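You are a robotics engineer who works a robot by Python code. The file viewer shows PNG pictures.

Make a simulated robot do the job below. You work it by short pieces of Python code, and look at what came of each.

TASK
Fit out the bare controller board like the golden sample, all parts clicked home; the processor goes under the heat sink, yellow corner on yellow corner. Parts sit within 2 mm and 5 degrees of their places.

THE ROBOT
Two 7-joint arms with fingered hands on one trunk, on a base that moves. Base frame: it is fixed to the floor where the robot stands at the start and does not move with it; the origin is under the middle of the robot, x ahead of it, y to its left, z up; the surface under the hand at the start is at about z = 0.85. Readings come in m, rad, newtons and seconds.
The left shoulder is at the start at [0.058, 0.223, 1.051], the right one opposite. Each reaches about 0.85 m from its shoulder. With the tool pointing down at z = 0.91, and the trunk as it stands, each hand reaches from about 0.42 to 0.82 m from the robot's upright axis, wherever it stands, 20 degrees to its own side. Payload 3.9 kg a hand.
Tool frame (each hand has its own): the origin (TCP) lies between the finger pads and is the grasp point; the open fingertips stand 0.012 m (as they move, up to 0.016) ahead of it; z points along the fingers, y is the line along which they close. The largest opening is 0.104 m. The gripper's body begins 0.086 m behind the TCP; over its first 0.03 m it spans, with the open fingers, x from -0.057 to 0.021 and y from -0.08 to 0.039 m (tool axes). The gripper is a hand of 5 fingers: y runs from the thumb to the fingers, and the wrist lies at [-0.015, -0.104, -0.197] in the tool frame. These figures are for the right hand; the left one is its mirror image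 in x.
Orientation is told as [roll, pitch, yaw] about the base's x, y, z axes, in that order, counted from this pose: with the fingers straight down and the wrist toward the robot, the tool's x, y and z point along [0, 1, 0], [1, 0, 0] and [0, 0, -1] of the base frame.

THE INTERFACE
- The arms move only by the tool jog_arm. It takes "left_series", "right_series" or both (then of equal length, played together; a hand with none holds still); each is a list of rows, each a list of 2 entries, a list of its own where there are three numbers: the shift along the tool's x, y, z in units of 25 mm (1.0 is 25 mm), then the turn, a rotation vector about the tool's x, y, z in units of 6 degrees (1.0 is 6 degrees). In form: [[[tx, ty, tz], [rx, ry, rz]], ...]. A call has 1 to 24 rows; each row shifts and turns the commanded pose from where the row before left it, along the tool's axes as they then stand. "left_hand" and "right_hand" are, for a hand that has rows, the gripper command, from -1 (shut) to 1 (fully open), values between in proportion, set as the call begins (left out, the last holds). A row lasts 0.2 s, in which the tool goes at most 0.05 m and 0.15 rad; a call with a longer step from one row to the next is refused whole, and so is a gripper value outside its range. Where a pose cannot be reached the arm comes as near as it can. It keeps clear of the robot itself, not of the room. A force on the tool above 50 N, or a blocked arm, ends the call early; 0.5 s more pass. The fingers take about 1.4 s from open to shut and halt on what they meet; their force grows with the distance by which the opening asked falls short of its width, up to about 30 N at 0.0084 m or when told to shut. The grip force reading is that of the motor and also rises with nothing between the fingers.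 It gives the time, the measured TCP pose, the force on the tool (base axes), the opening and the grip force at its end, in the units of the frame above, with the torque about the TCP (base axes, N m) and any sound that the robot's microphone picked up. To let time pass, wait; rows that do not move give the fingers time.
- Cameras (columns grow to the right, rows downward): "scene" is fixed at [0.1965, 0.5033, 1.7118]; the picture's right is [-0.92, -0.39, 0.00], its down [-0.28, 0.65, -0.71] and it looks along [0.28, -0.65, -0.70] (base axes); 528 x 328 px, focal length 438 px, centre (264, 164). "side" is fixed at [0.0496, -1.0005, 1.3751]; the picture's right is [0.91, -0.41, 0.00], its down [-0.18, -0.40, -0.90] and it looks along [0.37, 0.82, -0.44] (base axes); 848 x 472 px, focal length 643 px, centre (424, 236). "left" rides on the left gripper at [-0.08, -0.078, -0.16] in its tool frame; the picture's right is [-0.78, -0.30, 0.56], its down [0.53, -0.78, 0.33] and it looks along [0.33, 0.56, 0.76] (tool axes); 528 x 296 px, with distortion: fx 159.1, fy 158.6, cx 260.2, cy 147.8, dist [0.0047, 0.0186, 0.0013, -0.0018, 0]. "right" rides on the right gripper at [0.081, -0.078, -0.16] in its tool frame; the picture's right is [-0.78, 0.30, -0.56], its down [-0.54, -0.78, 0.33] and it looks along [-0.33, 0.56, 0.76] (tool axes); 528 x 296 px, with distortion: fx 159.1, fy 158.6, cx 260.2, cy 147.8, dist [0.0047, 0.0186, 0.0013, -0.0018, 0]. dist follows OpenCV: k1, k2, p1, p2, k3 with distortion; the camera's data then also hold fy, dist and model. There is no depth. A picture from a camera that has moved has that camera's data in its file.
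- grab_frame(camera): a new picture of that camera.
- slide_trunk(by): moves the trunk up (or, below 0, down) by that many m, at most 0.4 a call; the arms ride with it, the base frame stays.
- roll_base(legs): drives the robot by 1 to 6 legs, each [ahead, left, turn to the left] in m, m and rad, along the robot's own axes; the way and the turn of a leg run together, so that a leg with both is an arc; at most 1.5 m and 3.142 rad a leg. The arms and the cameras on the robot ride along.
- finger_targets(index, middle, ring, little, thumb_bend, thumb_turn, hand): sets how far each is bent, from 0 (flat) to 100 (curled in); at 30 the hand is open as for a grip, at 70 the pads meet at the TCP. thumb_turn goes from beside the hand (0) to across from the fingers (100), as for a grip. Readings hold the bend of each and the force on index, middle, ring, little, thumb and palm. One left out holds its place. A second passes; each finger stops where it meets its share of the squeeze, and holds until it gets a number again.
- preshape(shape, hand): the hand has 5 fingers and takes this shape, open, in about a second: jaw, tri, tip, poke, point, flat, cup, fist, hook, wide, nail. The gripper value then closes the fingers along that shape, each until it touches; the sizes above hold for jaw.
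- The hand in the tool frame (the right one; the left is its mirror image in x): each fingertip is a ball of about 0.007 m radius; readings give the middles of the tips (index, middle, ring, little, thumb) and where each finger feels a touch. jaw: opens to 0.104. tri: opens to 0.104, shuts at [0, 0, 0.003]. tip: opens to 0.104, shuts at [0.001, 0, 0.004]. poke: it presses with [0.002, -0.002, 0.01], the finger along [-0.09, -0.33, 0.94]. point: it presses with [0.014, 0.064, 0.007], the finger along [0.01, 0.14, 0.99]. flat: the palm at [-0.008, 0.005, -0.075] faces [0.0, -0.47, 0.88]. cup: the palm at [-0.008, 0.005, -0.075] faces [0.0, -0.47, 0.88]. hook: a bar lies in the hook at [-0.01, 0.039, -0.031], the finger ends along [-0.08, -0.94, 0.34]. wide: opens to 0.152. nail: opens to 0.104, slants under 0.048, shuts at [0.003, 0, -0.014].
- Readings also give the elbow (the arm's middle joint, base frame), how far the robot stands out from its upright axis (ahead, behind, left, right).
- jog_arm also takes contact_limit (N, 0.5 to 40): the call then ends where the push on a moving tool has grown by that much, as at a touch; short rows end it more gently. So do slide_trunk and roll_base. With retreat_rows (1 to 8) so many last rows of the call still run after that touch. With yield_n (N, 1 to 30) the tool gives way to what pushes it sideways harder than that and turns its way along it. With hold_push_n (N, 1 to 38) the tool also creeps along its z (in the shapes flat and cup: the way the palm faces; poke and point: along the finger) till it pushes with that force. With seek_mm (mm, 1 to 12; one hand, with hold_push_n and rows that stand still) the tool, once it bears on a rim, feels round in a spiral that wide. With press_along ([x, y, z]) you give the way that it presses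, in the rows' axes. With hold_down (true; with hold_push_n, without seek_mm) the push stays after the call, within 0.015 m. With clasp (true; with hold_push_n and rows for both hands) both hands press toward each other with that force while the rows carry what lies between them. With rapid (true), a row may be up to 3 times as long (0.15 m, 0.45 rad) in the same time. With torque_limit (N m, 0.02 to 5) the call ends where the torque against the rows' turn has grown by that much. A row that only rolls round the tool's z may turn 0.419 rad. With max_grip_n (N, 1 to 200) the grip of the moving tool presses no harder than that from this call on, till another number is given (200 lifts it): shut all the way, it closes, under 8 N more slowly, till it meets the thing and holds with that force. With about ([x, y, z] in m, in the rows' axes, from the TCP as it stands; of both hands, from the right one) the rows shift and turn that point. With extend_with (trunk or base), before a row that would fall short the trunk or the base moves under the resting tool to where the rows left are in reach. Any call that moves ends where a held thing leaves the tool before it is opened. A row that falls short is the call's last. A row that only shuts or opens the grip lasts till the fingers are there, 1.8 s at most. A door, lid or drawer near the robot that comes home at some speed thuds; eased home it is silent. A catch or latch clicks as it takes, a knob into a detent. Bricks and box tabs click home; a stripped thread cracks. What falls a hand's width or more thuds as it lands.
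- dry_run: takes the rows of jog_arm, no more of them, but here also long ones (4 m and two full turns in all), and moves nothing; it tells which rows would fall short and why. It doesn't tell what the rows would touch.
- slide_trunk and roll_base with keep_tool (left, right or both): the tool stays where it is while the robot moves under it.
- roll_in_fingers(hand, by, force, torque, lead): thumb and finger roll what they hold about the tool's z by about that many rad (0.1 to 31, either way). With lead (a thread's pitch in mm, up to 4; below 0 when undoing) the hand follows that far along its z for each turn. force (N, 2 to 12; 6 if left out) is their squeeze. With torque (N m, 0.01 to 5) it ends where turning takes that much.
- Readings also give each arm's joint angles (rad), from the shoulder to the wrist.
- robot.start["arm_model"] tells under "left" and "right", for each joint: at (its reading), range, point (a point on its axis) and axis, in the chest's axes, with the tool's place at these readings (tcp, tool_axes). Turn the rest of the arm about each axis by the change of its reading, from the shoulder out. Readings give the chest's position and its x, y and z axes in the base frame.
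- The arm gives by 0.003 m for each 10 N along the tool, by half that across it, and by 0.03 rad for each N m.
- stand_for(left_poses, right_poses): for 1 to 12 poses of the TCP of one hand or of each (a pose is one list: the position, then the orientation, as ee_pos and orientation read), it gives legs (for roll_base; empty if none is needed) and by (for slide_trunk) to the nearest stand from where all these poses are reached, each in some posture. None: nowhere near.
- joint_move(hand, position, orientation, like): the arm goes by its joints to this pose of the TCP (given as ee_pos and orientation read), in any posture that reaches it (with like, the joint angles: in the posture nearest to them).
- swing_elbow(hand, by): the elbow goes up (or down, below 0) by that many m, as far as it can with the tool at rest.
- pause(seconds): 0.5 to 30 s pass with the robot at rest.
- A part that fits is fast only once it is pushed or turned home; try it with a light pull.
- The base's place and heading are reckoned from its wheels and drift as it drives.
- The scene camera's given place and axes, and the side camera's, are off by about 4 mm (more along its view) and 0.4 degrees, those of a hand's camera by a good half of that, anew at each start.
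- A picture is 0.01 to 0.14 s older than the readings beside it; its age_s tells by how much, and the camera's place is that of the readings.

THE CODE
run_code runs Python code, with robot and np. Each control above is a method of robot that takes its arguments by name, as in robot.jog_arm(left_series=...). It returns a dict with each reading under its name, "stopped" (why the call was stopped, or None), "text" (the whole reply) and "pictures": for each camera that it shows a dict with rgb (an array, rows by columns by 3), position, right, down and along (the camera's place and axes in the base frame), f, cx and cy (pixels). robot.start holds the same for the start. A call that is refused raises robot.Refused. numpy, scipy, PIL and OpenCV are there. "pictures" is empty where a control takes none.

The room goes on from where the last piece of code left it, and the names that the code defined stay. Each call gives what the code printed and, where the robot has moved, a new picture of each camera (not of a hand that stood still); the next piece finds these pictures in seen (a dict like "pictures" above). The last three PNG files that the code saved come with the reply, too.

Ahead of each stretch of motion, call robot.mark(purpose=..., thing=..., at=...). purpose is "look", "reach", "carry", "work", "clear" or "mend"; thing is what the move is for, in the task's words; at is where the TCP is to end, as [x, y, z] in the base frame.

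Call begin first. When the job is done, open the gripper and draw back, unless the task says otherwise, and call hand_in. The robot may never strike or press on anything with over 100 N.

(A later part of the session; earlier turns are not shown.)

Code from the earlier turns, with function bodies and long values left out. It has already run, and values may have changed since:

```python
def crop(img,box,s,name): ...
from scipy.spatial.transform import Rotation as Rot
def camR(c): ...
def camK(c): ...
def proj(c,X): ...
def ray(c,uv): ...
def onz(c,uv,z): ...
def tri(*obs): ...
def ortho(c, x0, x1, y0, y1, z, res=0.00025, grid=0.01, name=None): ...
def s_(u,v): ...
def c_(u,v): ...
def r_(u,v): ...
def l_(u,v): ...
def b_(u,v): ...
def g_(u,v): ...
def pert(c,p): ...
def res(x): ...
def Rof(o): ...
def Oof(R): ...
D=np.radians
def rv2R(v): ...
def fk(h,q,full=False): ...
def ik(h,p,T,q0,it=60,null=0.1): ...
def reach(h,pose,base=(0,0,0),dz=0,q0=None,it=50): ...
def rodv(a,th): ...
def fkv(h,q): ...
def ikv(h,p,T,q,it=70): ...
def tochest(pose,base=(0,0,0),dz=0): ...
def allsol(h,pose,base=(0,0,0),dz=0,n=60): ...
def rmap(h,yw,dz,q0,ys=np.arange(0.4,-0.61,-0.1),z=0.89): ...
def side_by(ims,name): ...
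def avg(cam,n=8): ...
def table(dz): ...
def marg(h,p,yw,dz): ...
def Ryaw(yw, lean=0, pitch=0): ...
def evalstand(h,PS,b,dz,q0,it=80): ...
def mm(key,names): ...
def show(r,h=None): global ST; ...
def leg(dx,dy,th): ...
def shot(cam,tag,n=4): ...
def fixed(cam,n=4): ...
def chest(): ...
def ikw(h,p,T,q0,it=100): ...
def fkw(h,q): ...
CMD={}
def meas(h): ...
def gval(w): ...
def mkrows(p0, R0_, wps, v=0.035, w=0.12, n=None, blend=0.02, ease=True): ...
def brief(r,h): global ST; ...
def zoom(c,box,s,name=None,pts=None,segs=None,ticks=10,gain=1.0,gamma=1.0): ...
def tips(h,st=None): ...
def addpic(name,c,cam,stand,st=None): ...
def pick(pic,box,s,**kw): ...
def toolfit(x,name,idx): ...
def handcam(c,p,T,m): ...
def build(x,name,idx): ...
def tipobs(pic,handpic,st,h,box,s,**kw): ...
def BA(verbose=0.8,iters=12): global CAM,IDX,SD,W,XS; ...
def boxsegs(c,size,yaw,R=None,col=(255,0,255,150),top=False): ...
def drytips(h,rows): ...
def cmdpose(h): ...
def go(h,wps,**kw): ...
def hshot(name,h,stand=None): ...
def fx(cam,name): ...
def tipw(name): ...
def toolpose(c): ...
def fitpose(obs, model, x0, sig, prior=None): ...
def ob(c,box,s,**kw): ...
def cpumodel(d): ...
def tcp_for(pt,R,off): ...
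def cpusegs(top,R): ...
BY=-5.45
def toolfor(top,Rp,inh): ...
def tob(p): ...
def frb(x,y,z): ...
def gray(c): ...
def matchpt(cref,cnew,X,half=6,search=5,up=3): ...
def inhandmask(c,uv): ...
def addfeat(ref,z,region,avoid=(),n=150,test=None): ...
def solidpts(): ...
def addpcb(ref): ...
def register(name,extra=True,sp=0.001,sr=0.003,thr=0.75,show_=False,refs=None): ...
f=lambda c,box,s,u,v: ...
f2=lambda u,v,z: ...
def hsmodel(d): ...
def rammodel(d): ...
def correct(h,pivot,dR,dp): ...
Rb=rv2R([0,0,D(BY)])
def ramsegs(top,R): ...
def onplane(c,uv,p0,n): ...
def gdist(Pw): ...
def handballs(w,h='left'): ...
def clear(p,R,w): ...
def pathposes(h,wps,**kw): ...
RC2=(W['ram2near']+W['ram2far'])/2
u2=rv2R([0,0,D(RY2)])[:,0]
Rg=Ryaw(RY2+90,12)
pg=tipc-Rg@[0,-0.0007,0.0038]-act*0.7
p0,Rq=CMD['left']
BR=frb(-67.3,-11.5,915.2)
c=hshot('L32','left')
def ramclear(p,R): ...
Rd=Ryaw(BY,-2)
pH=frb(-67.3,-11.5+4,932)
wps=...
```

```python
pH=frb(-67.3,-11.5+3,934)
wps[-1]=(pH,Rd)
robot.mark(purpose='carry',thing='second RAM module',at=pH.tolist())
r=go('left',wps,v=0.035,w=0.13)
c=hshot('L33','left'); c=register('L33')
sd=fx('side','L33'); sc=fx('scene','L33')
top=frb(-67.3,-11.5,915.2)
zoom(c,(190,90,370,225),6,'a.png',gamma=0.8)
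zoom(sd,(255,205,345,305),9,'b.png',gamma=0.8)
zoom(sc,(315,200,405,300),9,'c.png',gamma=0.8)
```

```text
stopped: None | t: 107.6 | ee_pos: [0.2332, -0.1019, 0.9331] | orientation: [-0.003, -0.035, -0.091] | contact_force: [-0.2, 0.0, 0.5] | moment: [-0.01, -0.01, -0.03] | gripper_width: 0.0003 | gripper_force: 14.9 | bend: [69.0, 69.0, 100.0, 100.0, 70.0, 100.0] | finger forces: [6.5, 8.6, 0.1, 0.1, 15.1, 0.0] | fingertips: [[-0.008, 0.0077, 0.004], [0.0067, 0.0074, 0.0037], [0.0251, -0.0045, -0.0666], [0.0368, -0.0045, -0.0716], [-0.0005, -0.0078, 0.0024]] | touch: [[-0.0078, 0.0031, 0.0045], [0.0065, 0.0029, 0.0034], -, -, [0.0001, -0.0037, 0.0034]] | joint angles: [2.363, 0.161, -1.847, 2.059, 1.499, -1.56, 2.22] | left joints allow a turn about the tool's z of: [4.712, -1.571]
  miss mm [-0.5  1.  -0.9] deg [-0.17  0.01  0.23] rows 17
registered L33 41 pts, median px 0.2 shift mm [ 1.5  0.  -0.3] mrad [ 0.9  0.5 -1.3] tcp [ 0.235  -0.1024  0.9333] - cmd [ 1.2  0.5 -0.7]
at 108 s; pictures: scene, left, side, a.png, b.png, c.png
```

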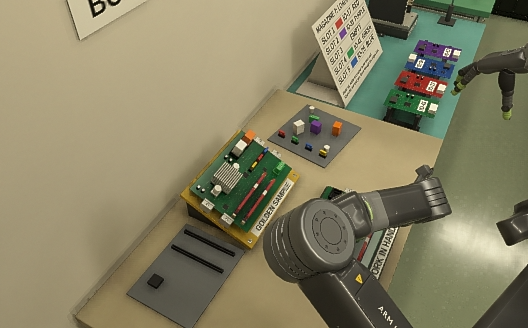

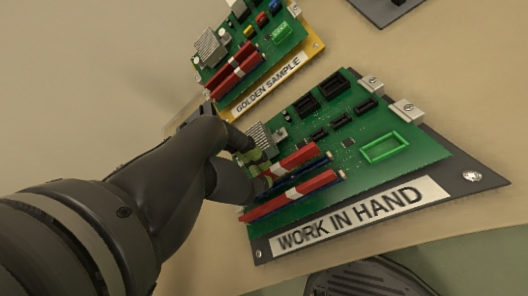

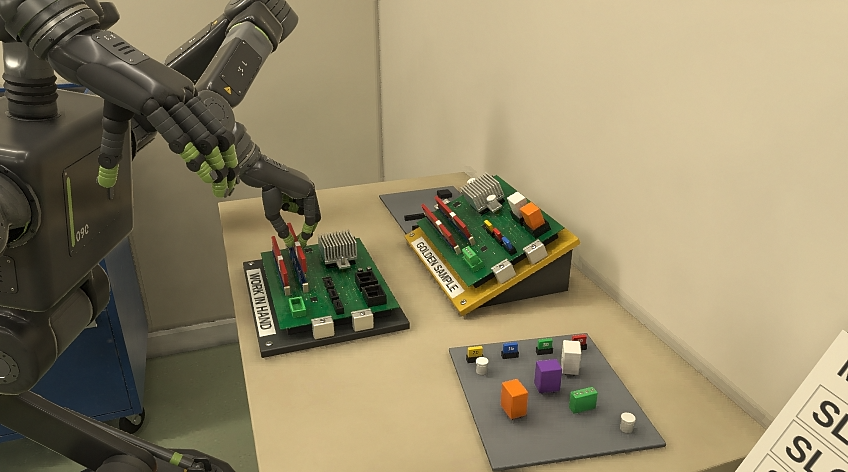

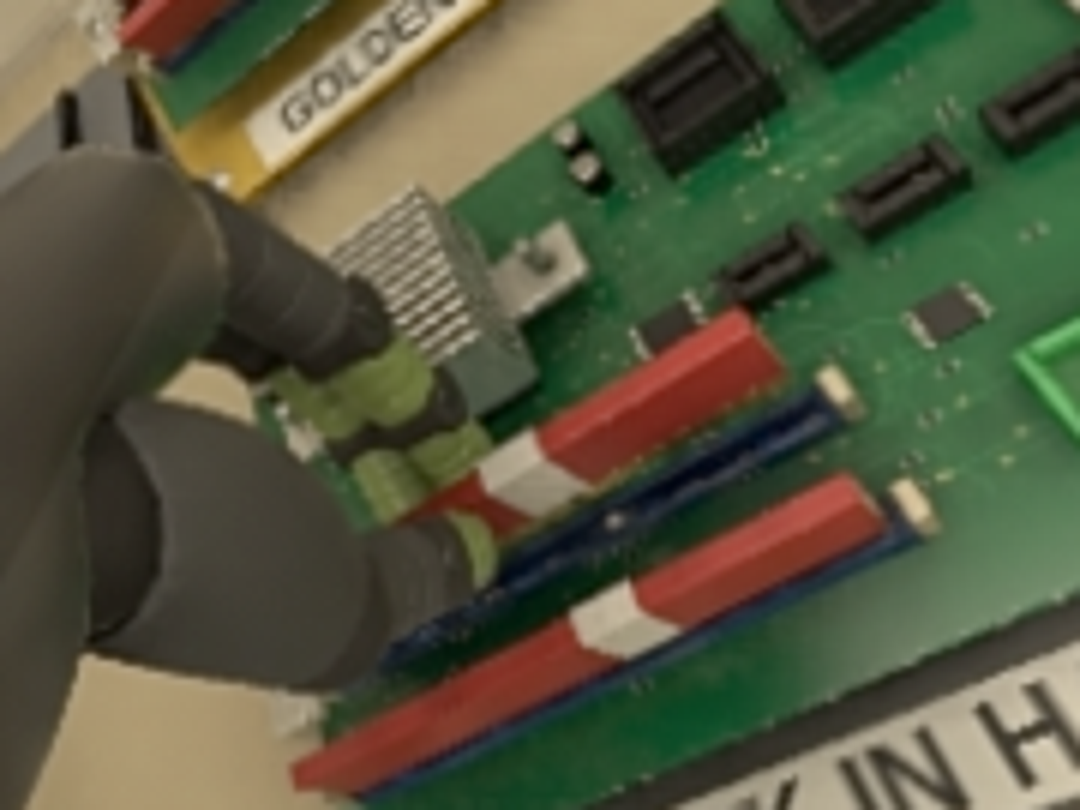

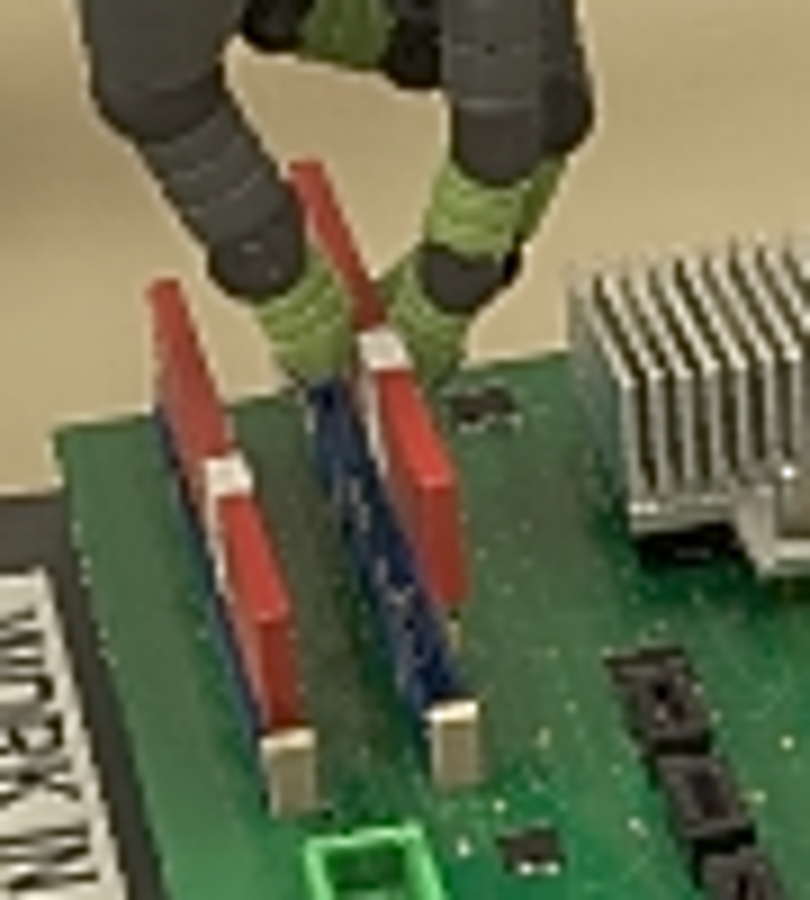

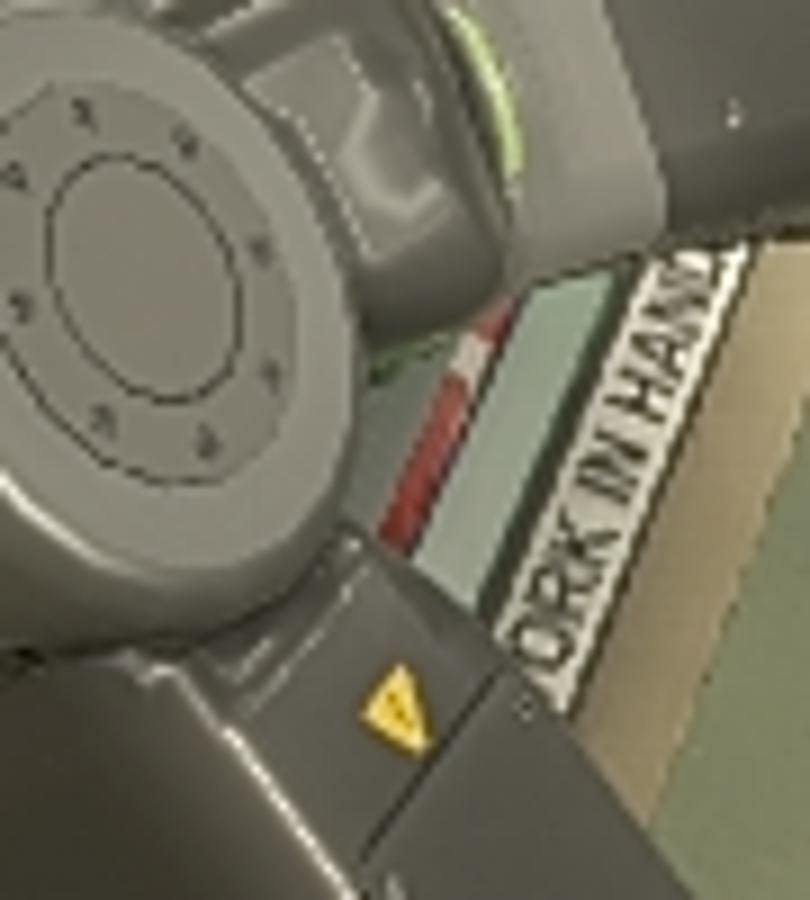

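```python
bs=(255,205,345,305); bh=(190,90,370,225)
o2=ob(sd,bs,9,tL=(305,163),tRF=(455,482),tRN=(423,486),rR=(450,603),bR=(453,643),lab=(385,347))+ob(c,bh,6,tRF=(738,307),tRN=(751,319),rRN=(786,370),lab=(511,458))
o1=ob(sd,bs,9,tL=(163,283),tRF=(288,612),tRN=(255,616),lab=(229,475))+ob(c,bh,6,tRF=(842,472),tRN=(857,485),lab=(604,606),tL=(292,777))
dims=[0.133,0.0064,0.023,0.031,-0.0155]
sig=np.r_[[0.01]*3,[0.1]*3,[0.0003,0.0003,0.0005,0.0005,0.0005]]
x2=fitpose(o2,rammodel,np.r_[frb(-67.3,-11.5,937),0,0,D(BY),dims],sig)
x1=fitpose(o1,rammodel,np.r_[frb(-94.3,-11.5,915.2),0,0,D(BY),dims],np.r_[[0.01]*3,[0.003,0.003,0.1],sig[6:]])
for x in (x1,x2):
    R=rv2R(x[3:6]); print(np.round(tob(x[:3]),1),'rot (board axes) deg',np.round(np.degrees(Rot.from_matrix(rv2R([0,0,D(-BY)])@R).as_rotvec()),2),'bottom',np.round(tob(x[:3]+R@[0,0,-0.031]),1),np.round(x[6:]*1000,1))
segs=ramsegs(x2[:3],rv2R(x2[3:6]))+ramsegs(x1[:3],rv2R(x1[3:6]))+[(frb(-67.3,-78,891),frb(-67.3,55,891),(255,255,0,200)),(frb(-94.3,-78,891),frb(-94.3,55,891),(255,255,0,200))]
zoom(c,bh,6,'a.png',gamma=0.8,segs=segs)
zoom(sd,bs,9,'b.png',gamma=0.8,segs=segs)
```

```text
res [[0.0, -0.2], [0.1, -0.4], [0.1, -0.3], [0.1, 0.0], [0.2, 0.3], [-0.0, 0.2], [-0.1, -0.4], [0.1, 1.2], [0.4, 0.1], [-0.1, 0.2]]
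sd [ 0.2  0.3  0.4  6.  16.   4.3  0.3  0.5  0.5  0.6  0.4]
res [[0.1, -0.3], [0.6, -0.2], [0.3, 0.0], [0.1, 0.1], [-0.0, -0.2], [0.4, 2.2], [0.1, 1.1], [-0.0, 0.0]]
sd [0.2 0.3 0.4 3.  3.  3.7 0.3 0.6 0.5 0.5 0.4]
[-93.9 -10.9 915.5] rot (board axes) deg [-0.08  0.    0.05] bottom [-93.9 -10.9 884.5] [132.9   5.6  23.   31.  -15.6]
[-66.1 -12.2 935.6] rot (board axes) deg [-0.04  0.28  0.44] bottom [-66.3 -12.3 904.6] [132.9   5.1  22.6  30.5 -15.7]
at 108 s; pictures: a.png, b.png
```

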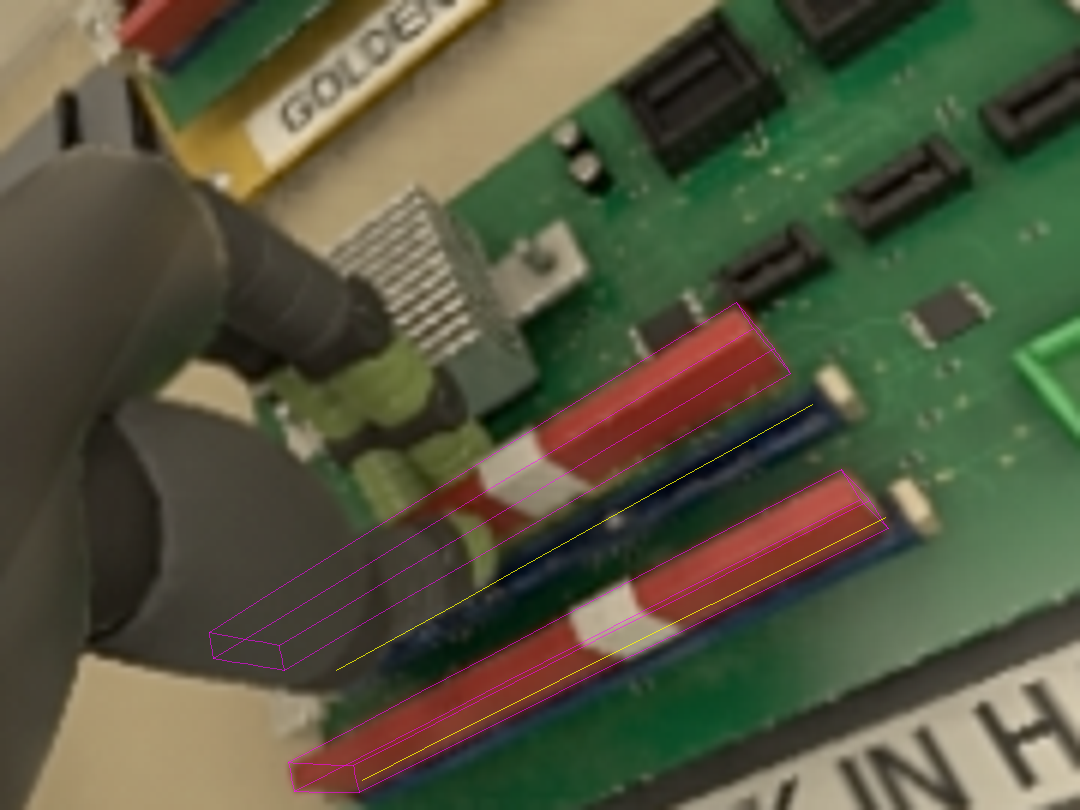

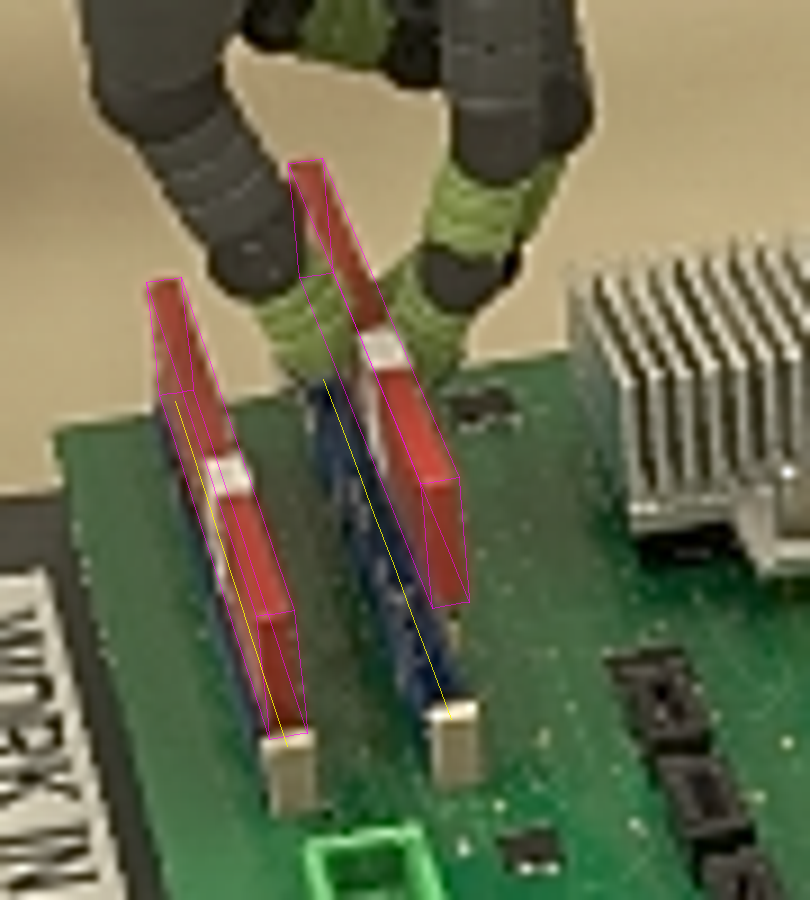

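```python
R2=rv2R(x2[3:6]); dR=Rb@R2.T if np.allclose(Rb,rv2R([0,0,D(BY)]),atol=1e-3) else rv2R([0,0,D(BY)])@R2.T
pc,Rc=correct('left',x2[:3],dR,frb(-66.9,-11.0,935.6)-x2[:3])
print(pc-CMD['left'][0])
robot.mark(purpose='carry',thing='second RAM module',at=(pc-[0,0,0.02]).tolist())
r=go('left',[(pc-[0,0,0.007],Rc),(pc-[0,0,0.0205],Rc)],v=0.003,blend=0.003,contact_limit=4)
c=hshot('L34','left'); sd=fx('side','L34')
zoom(c,bh,6,'a.png',gamma=0.8)
zoom(sd,bs,9,'b.png',gamma=0.8,segs=ramsegs(frb(-66.9,-10.9,915.5),Rb))
```

```text
[-0.0006  0.0013 -0.    ]
stopped: stopped in row 8 (left hand): the force on the tool changed by as much as was asked; the commanded pose now lies on the row's line, as far along as the tool got | t: 109.7 | ee_pos: [0.2331, -0.1019, 0.9186] | orientation: [0.0, -0.033, -0.1] | contact_force: [0.7, -0.8, 0.4] | moment: [-0.03, 0.04, 0.02] | gripper_width: 0.0003 | gripper_force: 14.9 | bend: [69.0, 70.0, 100.0, 100.0, 70.0, 100.0] | finger forces: [7.0, 8.4, 0.1, 0.0, 15.4, 0.0] | fingertips: [[-0.008, 0.0077, 0.004], [0.0074, 0.0068, 0.0057], [0.0251, -0.0045, -0.0666], [0.0368, -0.0045, -0.0716], [-0.0005, -0.0078, 0.0024]] | touch: [[-0.0083, 0.0034, 0.0041], [0.0087, 0.0017, 0.0042], -, -, [-0.0001, -0.0025, 0.0034]] | joint angles: [2.339, 0.154, -1.864, 2.075, 1.468, -1.55, 2.243] | left joints allow a turn about the tool's z of: [4.712, -1.396] | stopped in row 8 (left hand): the force on the tool changed by as much as was asked; the commanded pose now lies on the row's line, as far along as the tool got
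  miss mm [-0.  -0.3  5.1] deg [-0.    0.39  0.16] rows 9
  cmd now [ 0.2332 -0.1016  0.92  ] [ 0.05 -2.24 -5.89]
at 110 s; pictures: scene, left, side, a.png, b.png
```

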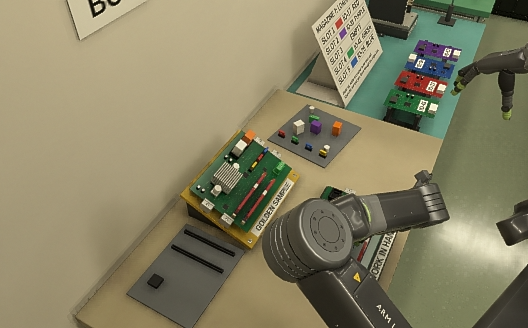

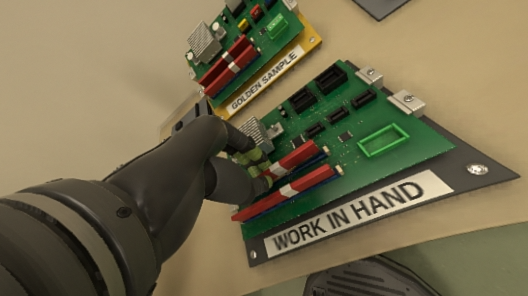

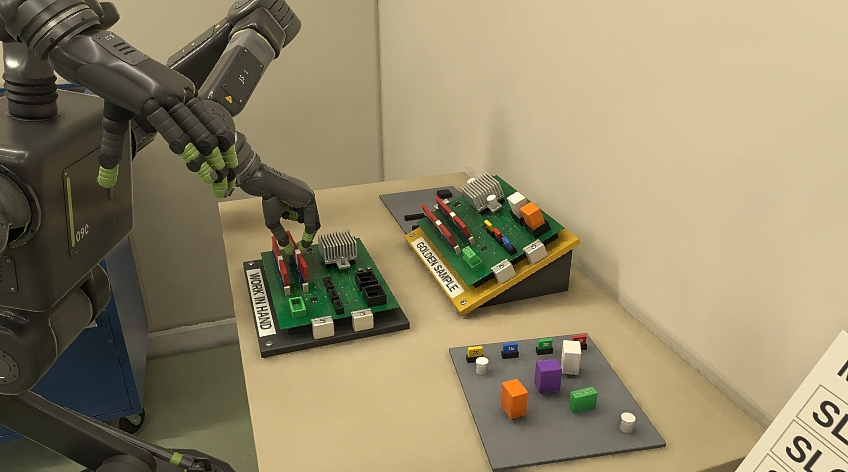

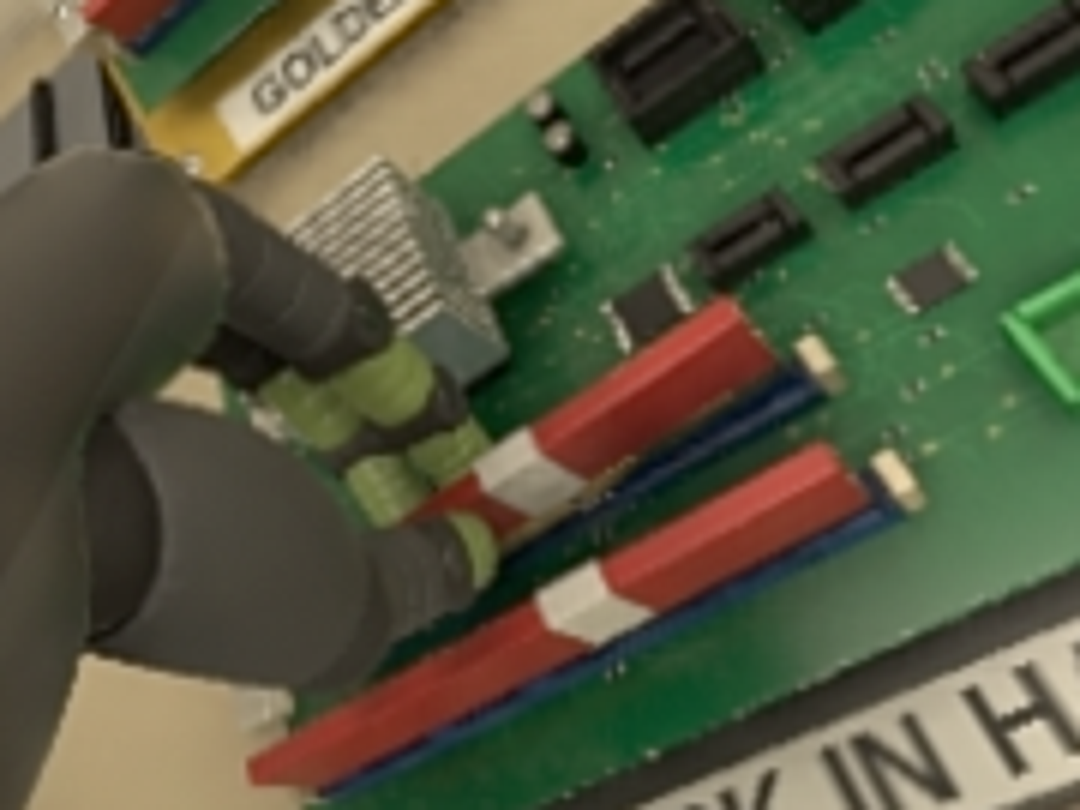

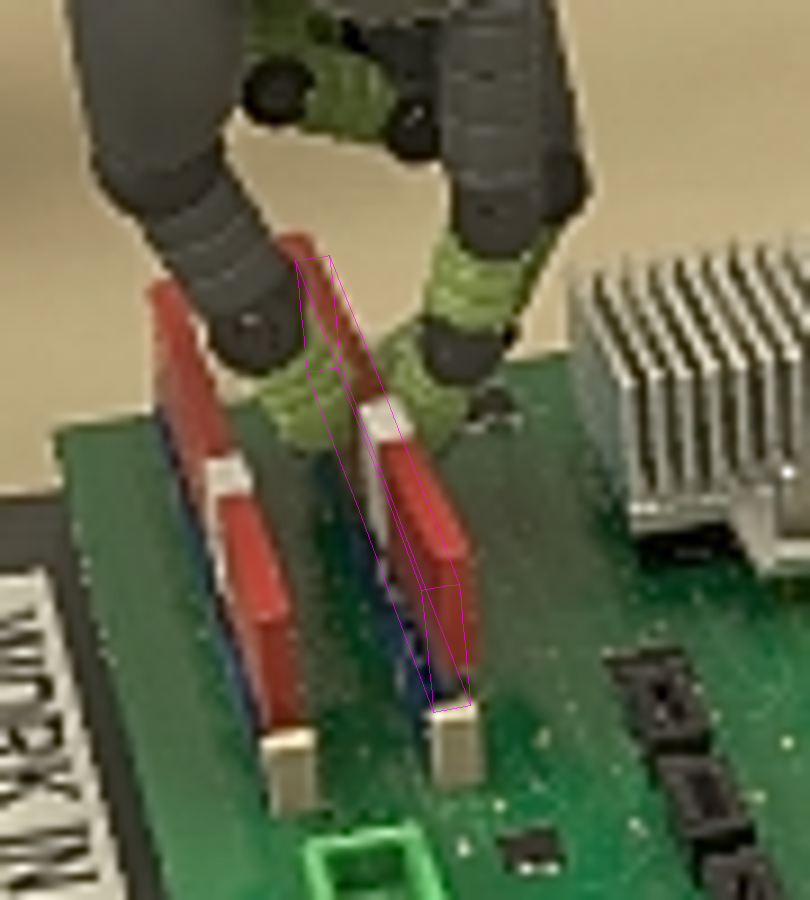

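```python
c=register('L34')
o2=ob(sd,bs,9,tL=(292,236),tRF=(468,553),tRN=(437,556),rR=(464,672),lab=(385,418))+ob(c,bh,6,tRF=(726,295),tRN=(740,306),rRN=(778,362),lab=(503,456))
o1=ob(sd,bs,9,tL=(163,283),tRF=(288,612),tRN=(255,616),lab=(229,475))+ob(c,bh,6,tRF=(819,442),tRN=(835,452),lab=(571,584),tL=(248,772))
x2=fitpose(o2,rammodel,np.r_[frb(-67.3,-11.5,922),0,0,D(BY),dims],sig)
x1=fitpose(o1,rammodel,np.r_[frb(-94.3,-11.5,915.2),0,0,D(BY),dims],np.r_[[0.01]*3,[0.003,0.003,0.1],sig[6:]])
def rep(x):
    R=rv2R(x[3:6]); print(np.round(tob(x[:3]),1),'rot (board axes) deg',np.round(np.degrees(Rot.from_matrix(rv2R([0,0,D(-BY)])@R).as_rotvec()),2),'bottom',np.round(tob(x[:3]+R@[0,0,-0.031]),1),'ends',np.round(tob(x[:3]+R@[0,0.0665,-0.031]),1),np.round(tob(x[:3]+R@[0,-0.0665,-0.031]),1))
rep(x1);rep(x2)
segs=ramsegs(x2[:3],rv2R(x2[3:6]))+[(frb(-66.9,-78,891),frb(-66.9,55,891),(255,255,0,200))]
zoom(c,bh,6,'a.png',gamma=0.8,segs=segs)
zoom(sd,bs,9,'b.png',gamma=0.8,segs=segs)
```

```text
registered L34 42 pts, median px 0.28 shift mm [ 0.8 -0.4  0.6] mrad [-0.8 -0.   0.2] tcp [ 0.2339 -0.1021  0.9199] - cmd [ 0.8 -0.5 -0.1]
res [[0.1, -0.3], [0.4, -0.6], [0.1, -0.3], [0.1, 0.0], [0.3, 0.0], [-0.2, -0.1], [0.2, 1.8], [0.3, -0.0], [0.4, 0.6]]
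sd [ 0.3  0.3  0.4  7.  20.6  4.5  0.3  0.5  0.4  0.5  0.5]
res [[0.1, -0.5], [0.6, -0.2], [0.3, -0.0], [0.1, -0.0], [-0.1, -0.1], [0.3, 2.9], [0.1, 1.7], [0.1, -0.0]]
sd [0.2 0.3 0.4 2.7 3.  3.6 0.3 0.6 0.5 0.5 0.4]
[-93.8 -10.7 915.6] rot (board axes) deg [-0.03  0.    0.04] bottom [-93.8 -10.7 884.6] ends [-93.9  55.8 884.6] [-93.8 -77.2 884.6]
[-67.2 -11.3 921.6] rot (board axes) deg [-0.34  0.54  2.58] bottom [-67.4 -11.5 890.6] ends [-70.4  54.9 890.2] [-64.4 -77.9 891. ]
at 110 s; pictures: a.png, b.png
```

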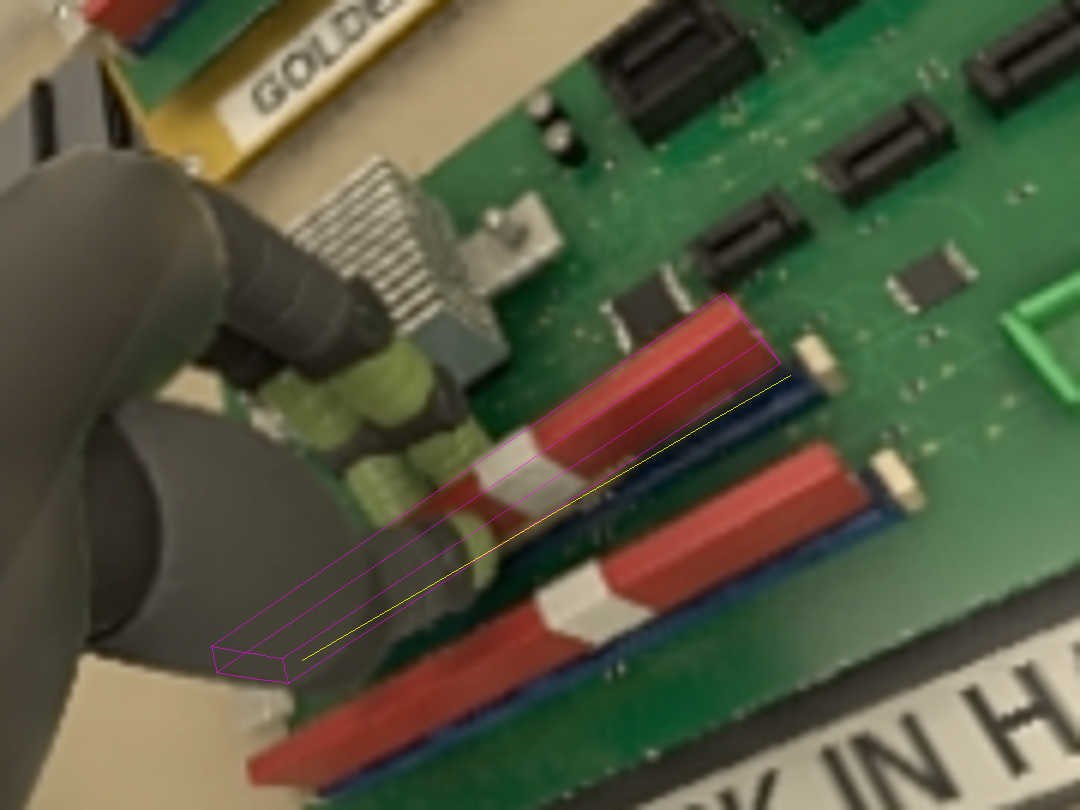

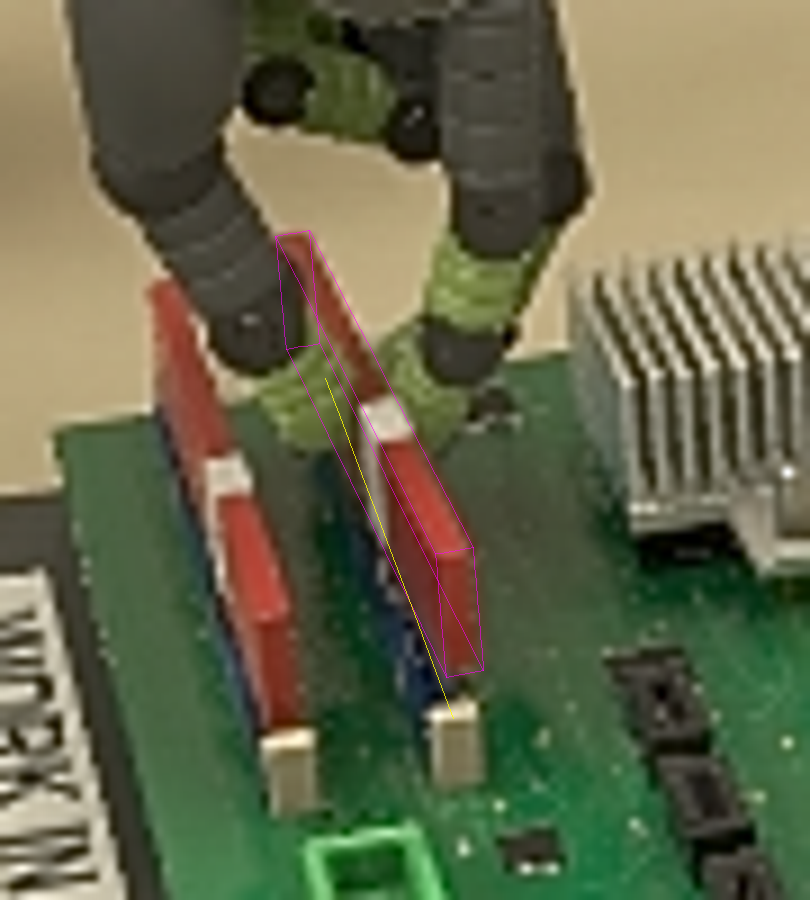

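```python
R2=rv2R(x2[3:6]); dR=rv2R([0,0,D(-2.55)])
pc,Rc=correct('left',x2[:3],dR,frb(-66.9,-10.9,923.2)-x2[:3])
robot.mark(purpose='mend',thing='second RAM module',at=pc.tolist())
r=go('left',[(pc,Rc)],n=3,still=1)
c=hshot('L35','left'); sd=fx('side','L35'); c=register('L35')
segs=ramsegs(frb(-66.9,-10.9,923.2),Rb)
zoom(c,bh,6,'a.png',gamma=0.8,segs=segs)
zoom(sd,bs,9,'b.png',gamma=0.8,segs=segs)
```

```text
stopped: None | t: 110.6 | ee_pos: [0.2341, -0.1007, 0.9219] | orientation: [0.005, -0.036, -0.143] | contact_force: [-0.4, 0.1, -0.1] | moment: [0.02, 0.0, -0.02] | gripper_width: 0.0003 | gripper_force: 15.3 | bend: [69.0, 70.0, 100.0, 100.0, 70.0, 100.0] | finger forces: [7.0, 8.3, 0.0, 0.0, 15.3, 0.1] | fingertips: [[-0.008, 0.0077, 0.004], [0.0074, 0.0068, 0.0057], [0.0251, -0.0045, -0.0666], [0.0368, -0.0045, -0.0716], [-0.0005, -0.0078, 0.0024]] | touch: [[-0.0085, 0.0028, 0.0033], [0.0075, 0.0018, 0.0039], -, -, [-0.0002, -0.0023, 0.0037]] | joint angles: [2.339, 0.171, -1.861, 2.089, 1.452, -1.536, 2.206] | left joints allow a turn about the tool's z of: [4.712, -1.571]
  miss mm [0.5 0.5 0.3] deg [0.26 0.14 0.26] rows 4
registered L35 43 pts, median px 0.25 shift mm [ 0.3  0.  -0.5] mrad [0.5 1.  0.3] tcp [ 0.2342 -0.1009  0.9212] - cmd [ 0.5  0.3 -0.4]
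at 111 s; pictures: scene, side, a.png, b.png
```

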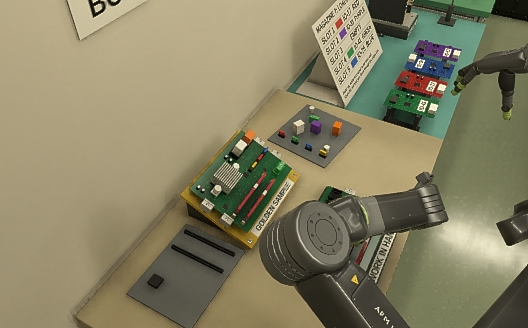

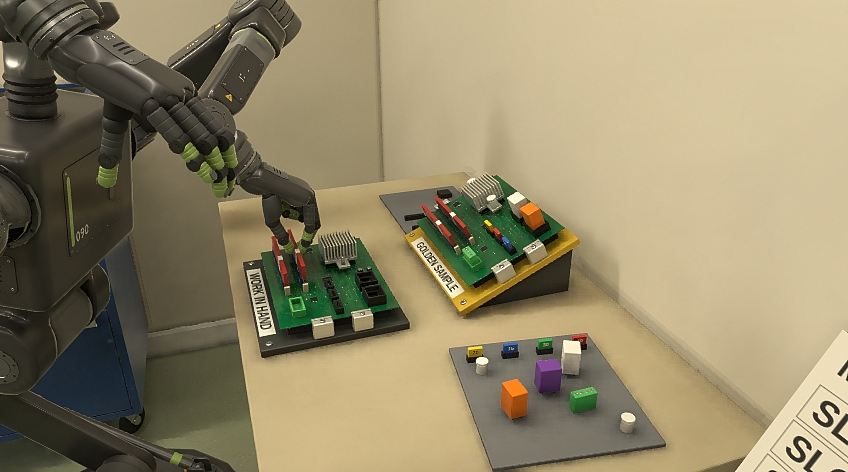

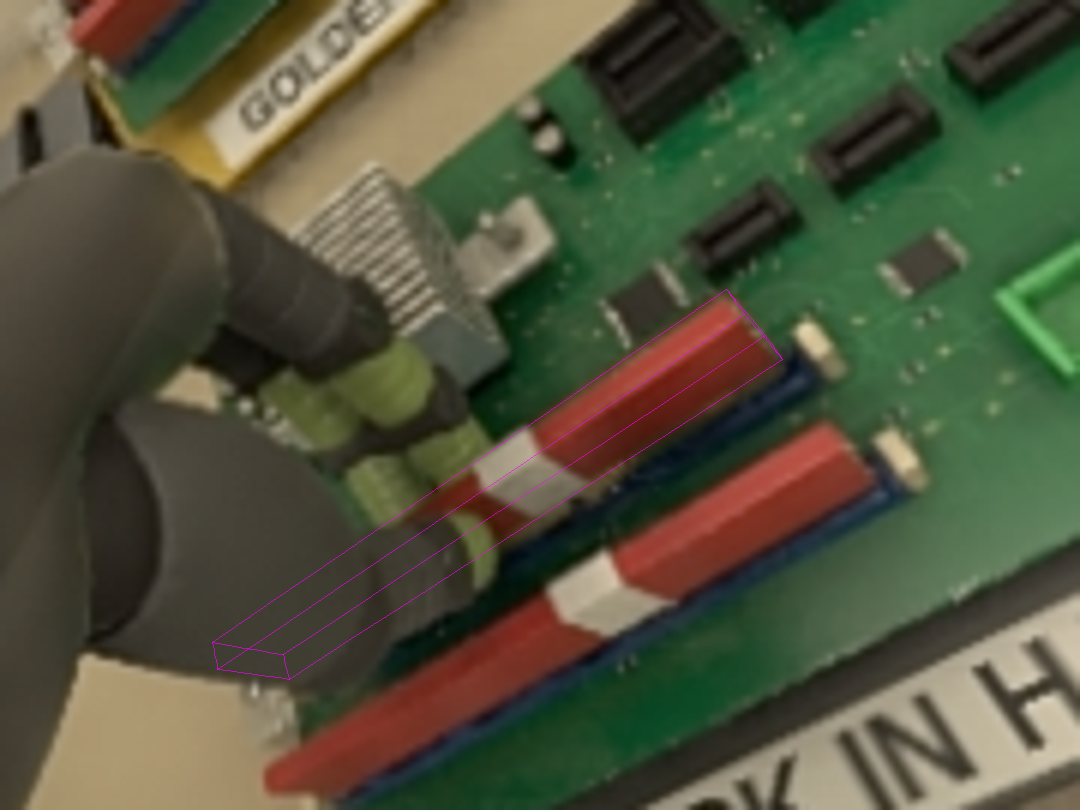

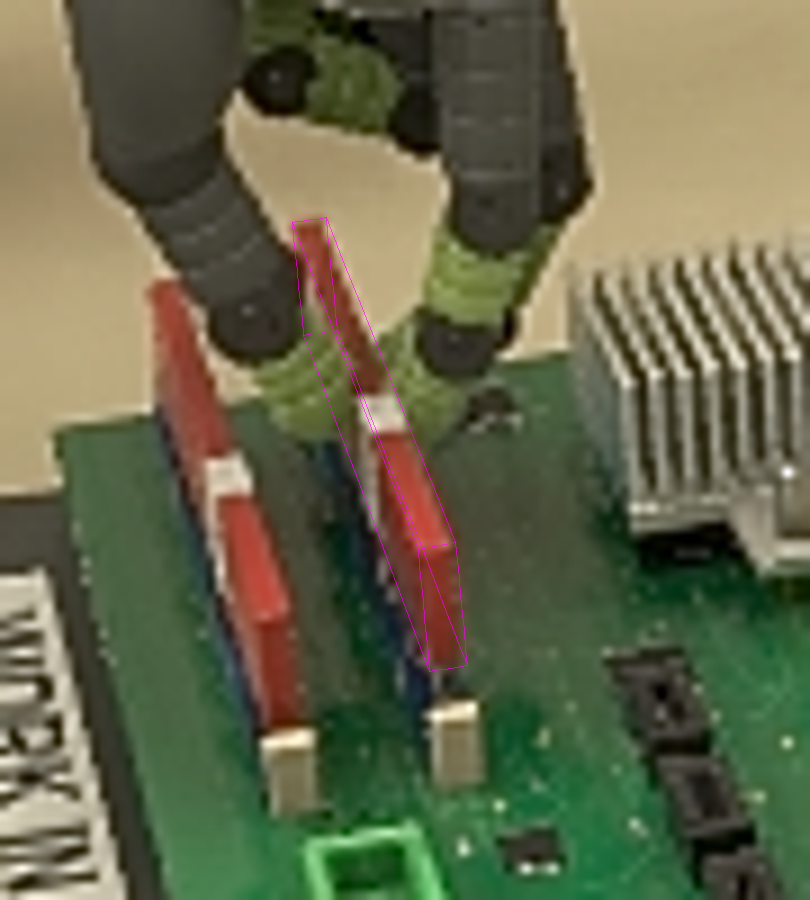

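```python
pc,Rc=CMD['left']
robot.mark(purpose='work',thing='second RAM module',at=(pc-[0,0,0.008]).tolist())
r=go('left',[(pc-[0,0,0.0105],Rc)],v=0.002,contact_limit=7)
c=hshot('L36','left'); sd=fx('side','L36'); c=register('L36')
segs=ramsegs(frb(-66.9,-10.9,915.5),Rb)
zoom(c,bh,6,'a.png',gamma=0.8,segs=segs)
zoom(sd,bs,9,'b.png',gamma=0.8,segs=segs)
```

```text
stopped: stopped in row 7 (left hand): the force on the tool changed by as much as was asked; the commanded pose now lies on the row's line, as far along as the tool got | t: 112.5 | ee_pos: [0.2334, -0.1022, 0.9181] | orientation: [0.005, -0.033, -0.143] | contact_force: [-0.4, -0.1, -0.4] | moment: [0.04, -0.02, 0.02] | gripper_width: 0.0003 | gripper_force: 15.0 | bend: [69.0, 70.0, 100.0, 100.0, 70.0, 100.0] | finger forces: [6.1, 8.7, 0.0, 0.0, 15.1, 0.1] | fingertips: [[-0.0096, 0.007, 0.0039], [0.007, 0.0067, 0.0041], [0.0251, -0.0045, -0.0666], [0.0368, -0.0045, -0.0716], [0.0003, -0.0091, 0.0043]] | touch: [[-0.0099, 0.0034, 0.0044], [0.0077, 0.0026, 0.0031], -, -, [0.0003, -0.0048, 0.0043]] | joint angles: [2.33, 0.168, -1.866, 2.089, 1.443, -1.536, 2.21] | left joints allow a turn about the tool's z of: [4.712, -1.571] | stopped in row 7 (left hand): the force on the tool changed by as much as was asked; the commanded pose now lies on the row's line, as far along as the tool got
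  miss mm [-0.2 -1.   7. ] deg [0.29 0.31 0.26] rows 8
  cmd now [ 0.2335 -0.1012  0.9174] [ 0.05 -2.23 -8.44]
registered L36 43 pts, median px 0.23 shift mm [ 1.3 -0.1 -0.5] mrad [ 1.2 -0.2  0.4] tcp [ 0.2348 -0.1018  0.9172] - cmd [ 1.3 -0.6 -0.2]
at 112 s; pictures: scene, left, side, a.png, b.png
```

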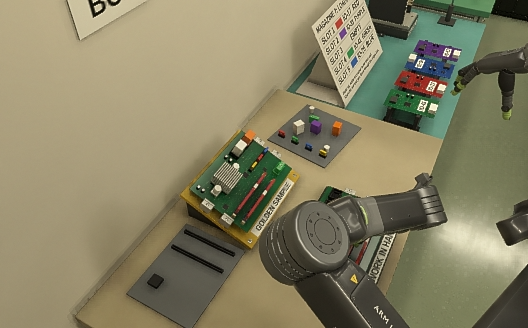

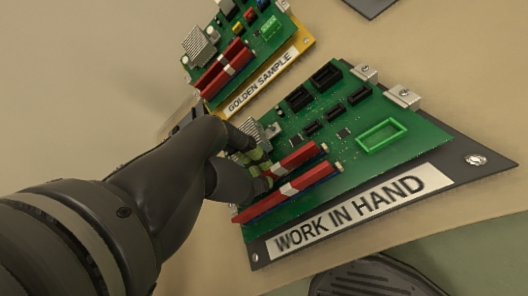

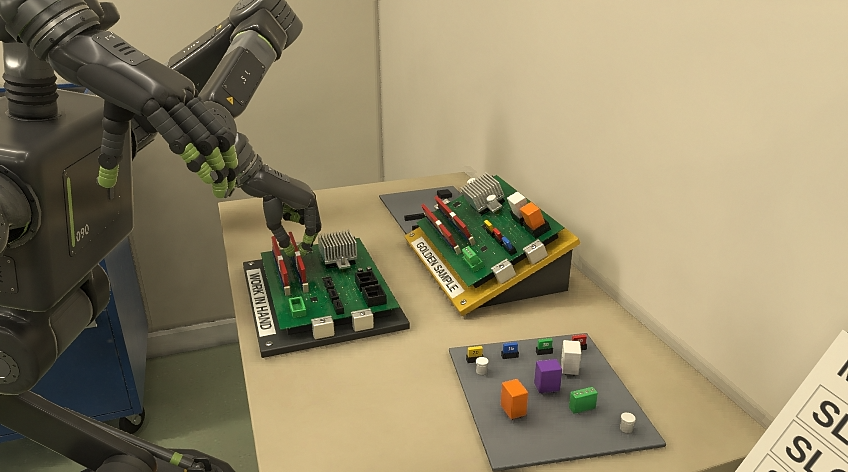

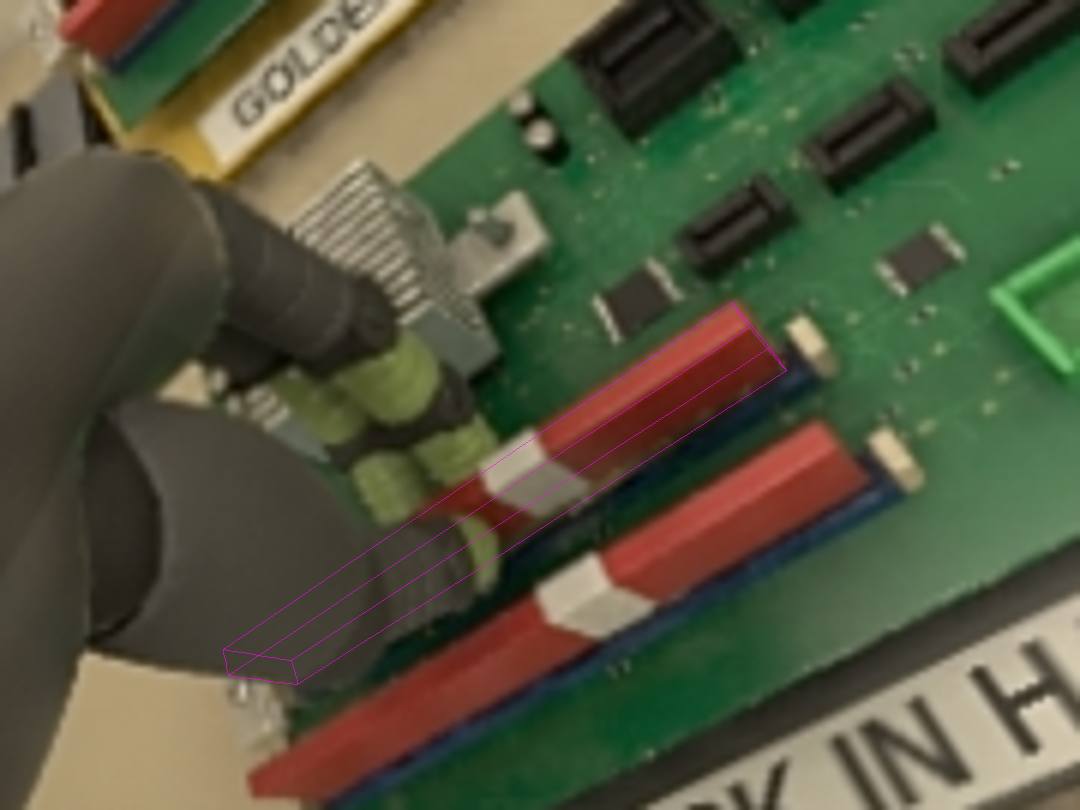

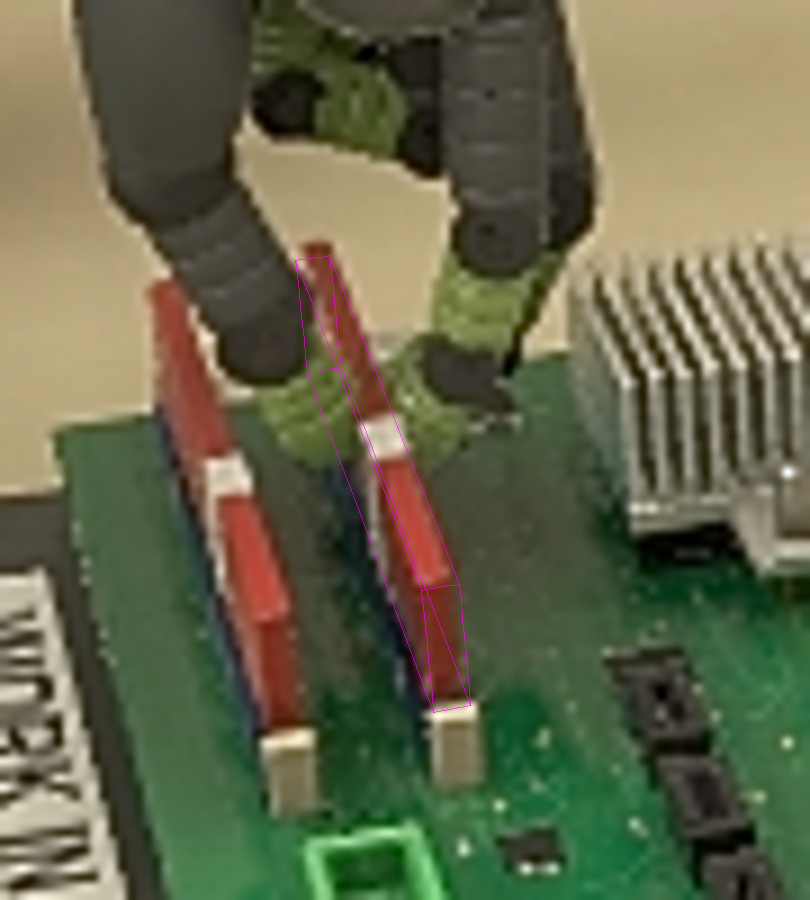

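```python
pc,Rc=CMD['left']
r=go('left',[(pc-[0,0,0.011],Rc)],v=0.002,contact_limit=15)
c=hshot('L37','left'); sd=fx('side','L37'); c=register('L37')
zoom(c,bh,6,'a.png',gamma=0.8,segs=segs)
zoom(sd,bs,9,'b.png',gamma=0.8,segs=segs)
```

```text
stopped: stopped in row 8 (left hand): the force on the tool changed by as much as was asked; the commanded pose now lies on the row's line, as far along as the tool got | t: 114.9 | ee_pos: [0.2349, -0.1005, 0.9127] | orientation: [0.0, -0.043, -0.149] | contact_force: [1.5, 0.0, 3.9] | moment: [-0.03, 0.01, 0.02] | gripper_width: 0.0003 | gripper_force: 14.6 | bend: [69.0, 70.0, 100.0, 100.0, 70.0, 100.0] | finger forces: [7.5, 8.9, 0.1, 0.1, 15.3, 0.0] | fingertips: [[-0.0098, 0.008, 0.0035], [0.0078, 0.0079, 0.004], [0.0251, -0.0045, -0.0666], [0.0368, -0.0045, -0.0716], [-0.0007, -0.0079, 0.0026]] | touch: [[-0.01, 0.0023, 0.0039], [0.0078, 0.0022, 0.0041], -, -, [0.0003, -0.0032, 0.003]] | joint angles: [2.321, 0.164, -1.869, 2.098, 1.422, -1.536, 2.224] | left joints allow a turn about the tool's z of: [4.712, -1.396] | heard: snap | stopped in row 8 (left hand): the force on the tool changed by as much as was asked; the commanded pose now lies on the row's line, as far along as the tool got
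  miss mm [1.4 0.7 6.3] deg [-0.08 -0.22 -0.1 ] rows 8
  cmd now [ 0.2331 -0.1011  0.9124] [ 0.04 -2.23 -8.44]
registered L37 43 pts, median px 0.19 shift mm [ 0.6 -1.   0.5] mrad [-2.4  0.3  1.6] tcp [ 0.2345 -0.1018  0.913 ] - cmd [ 1.4 -0.7  0.6]
at 115 s; pictures: scene, left, side, a.png, b.png
```

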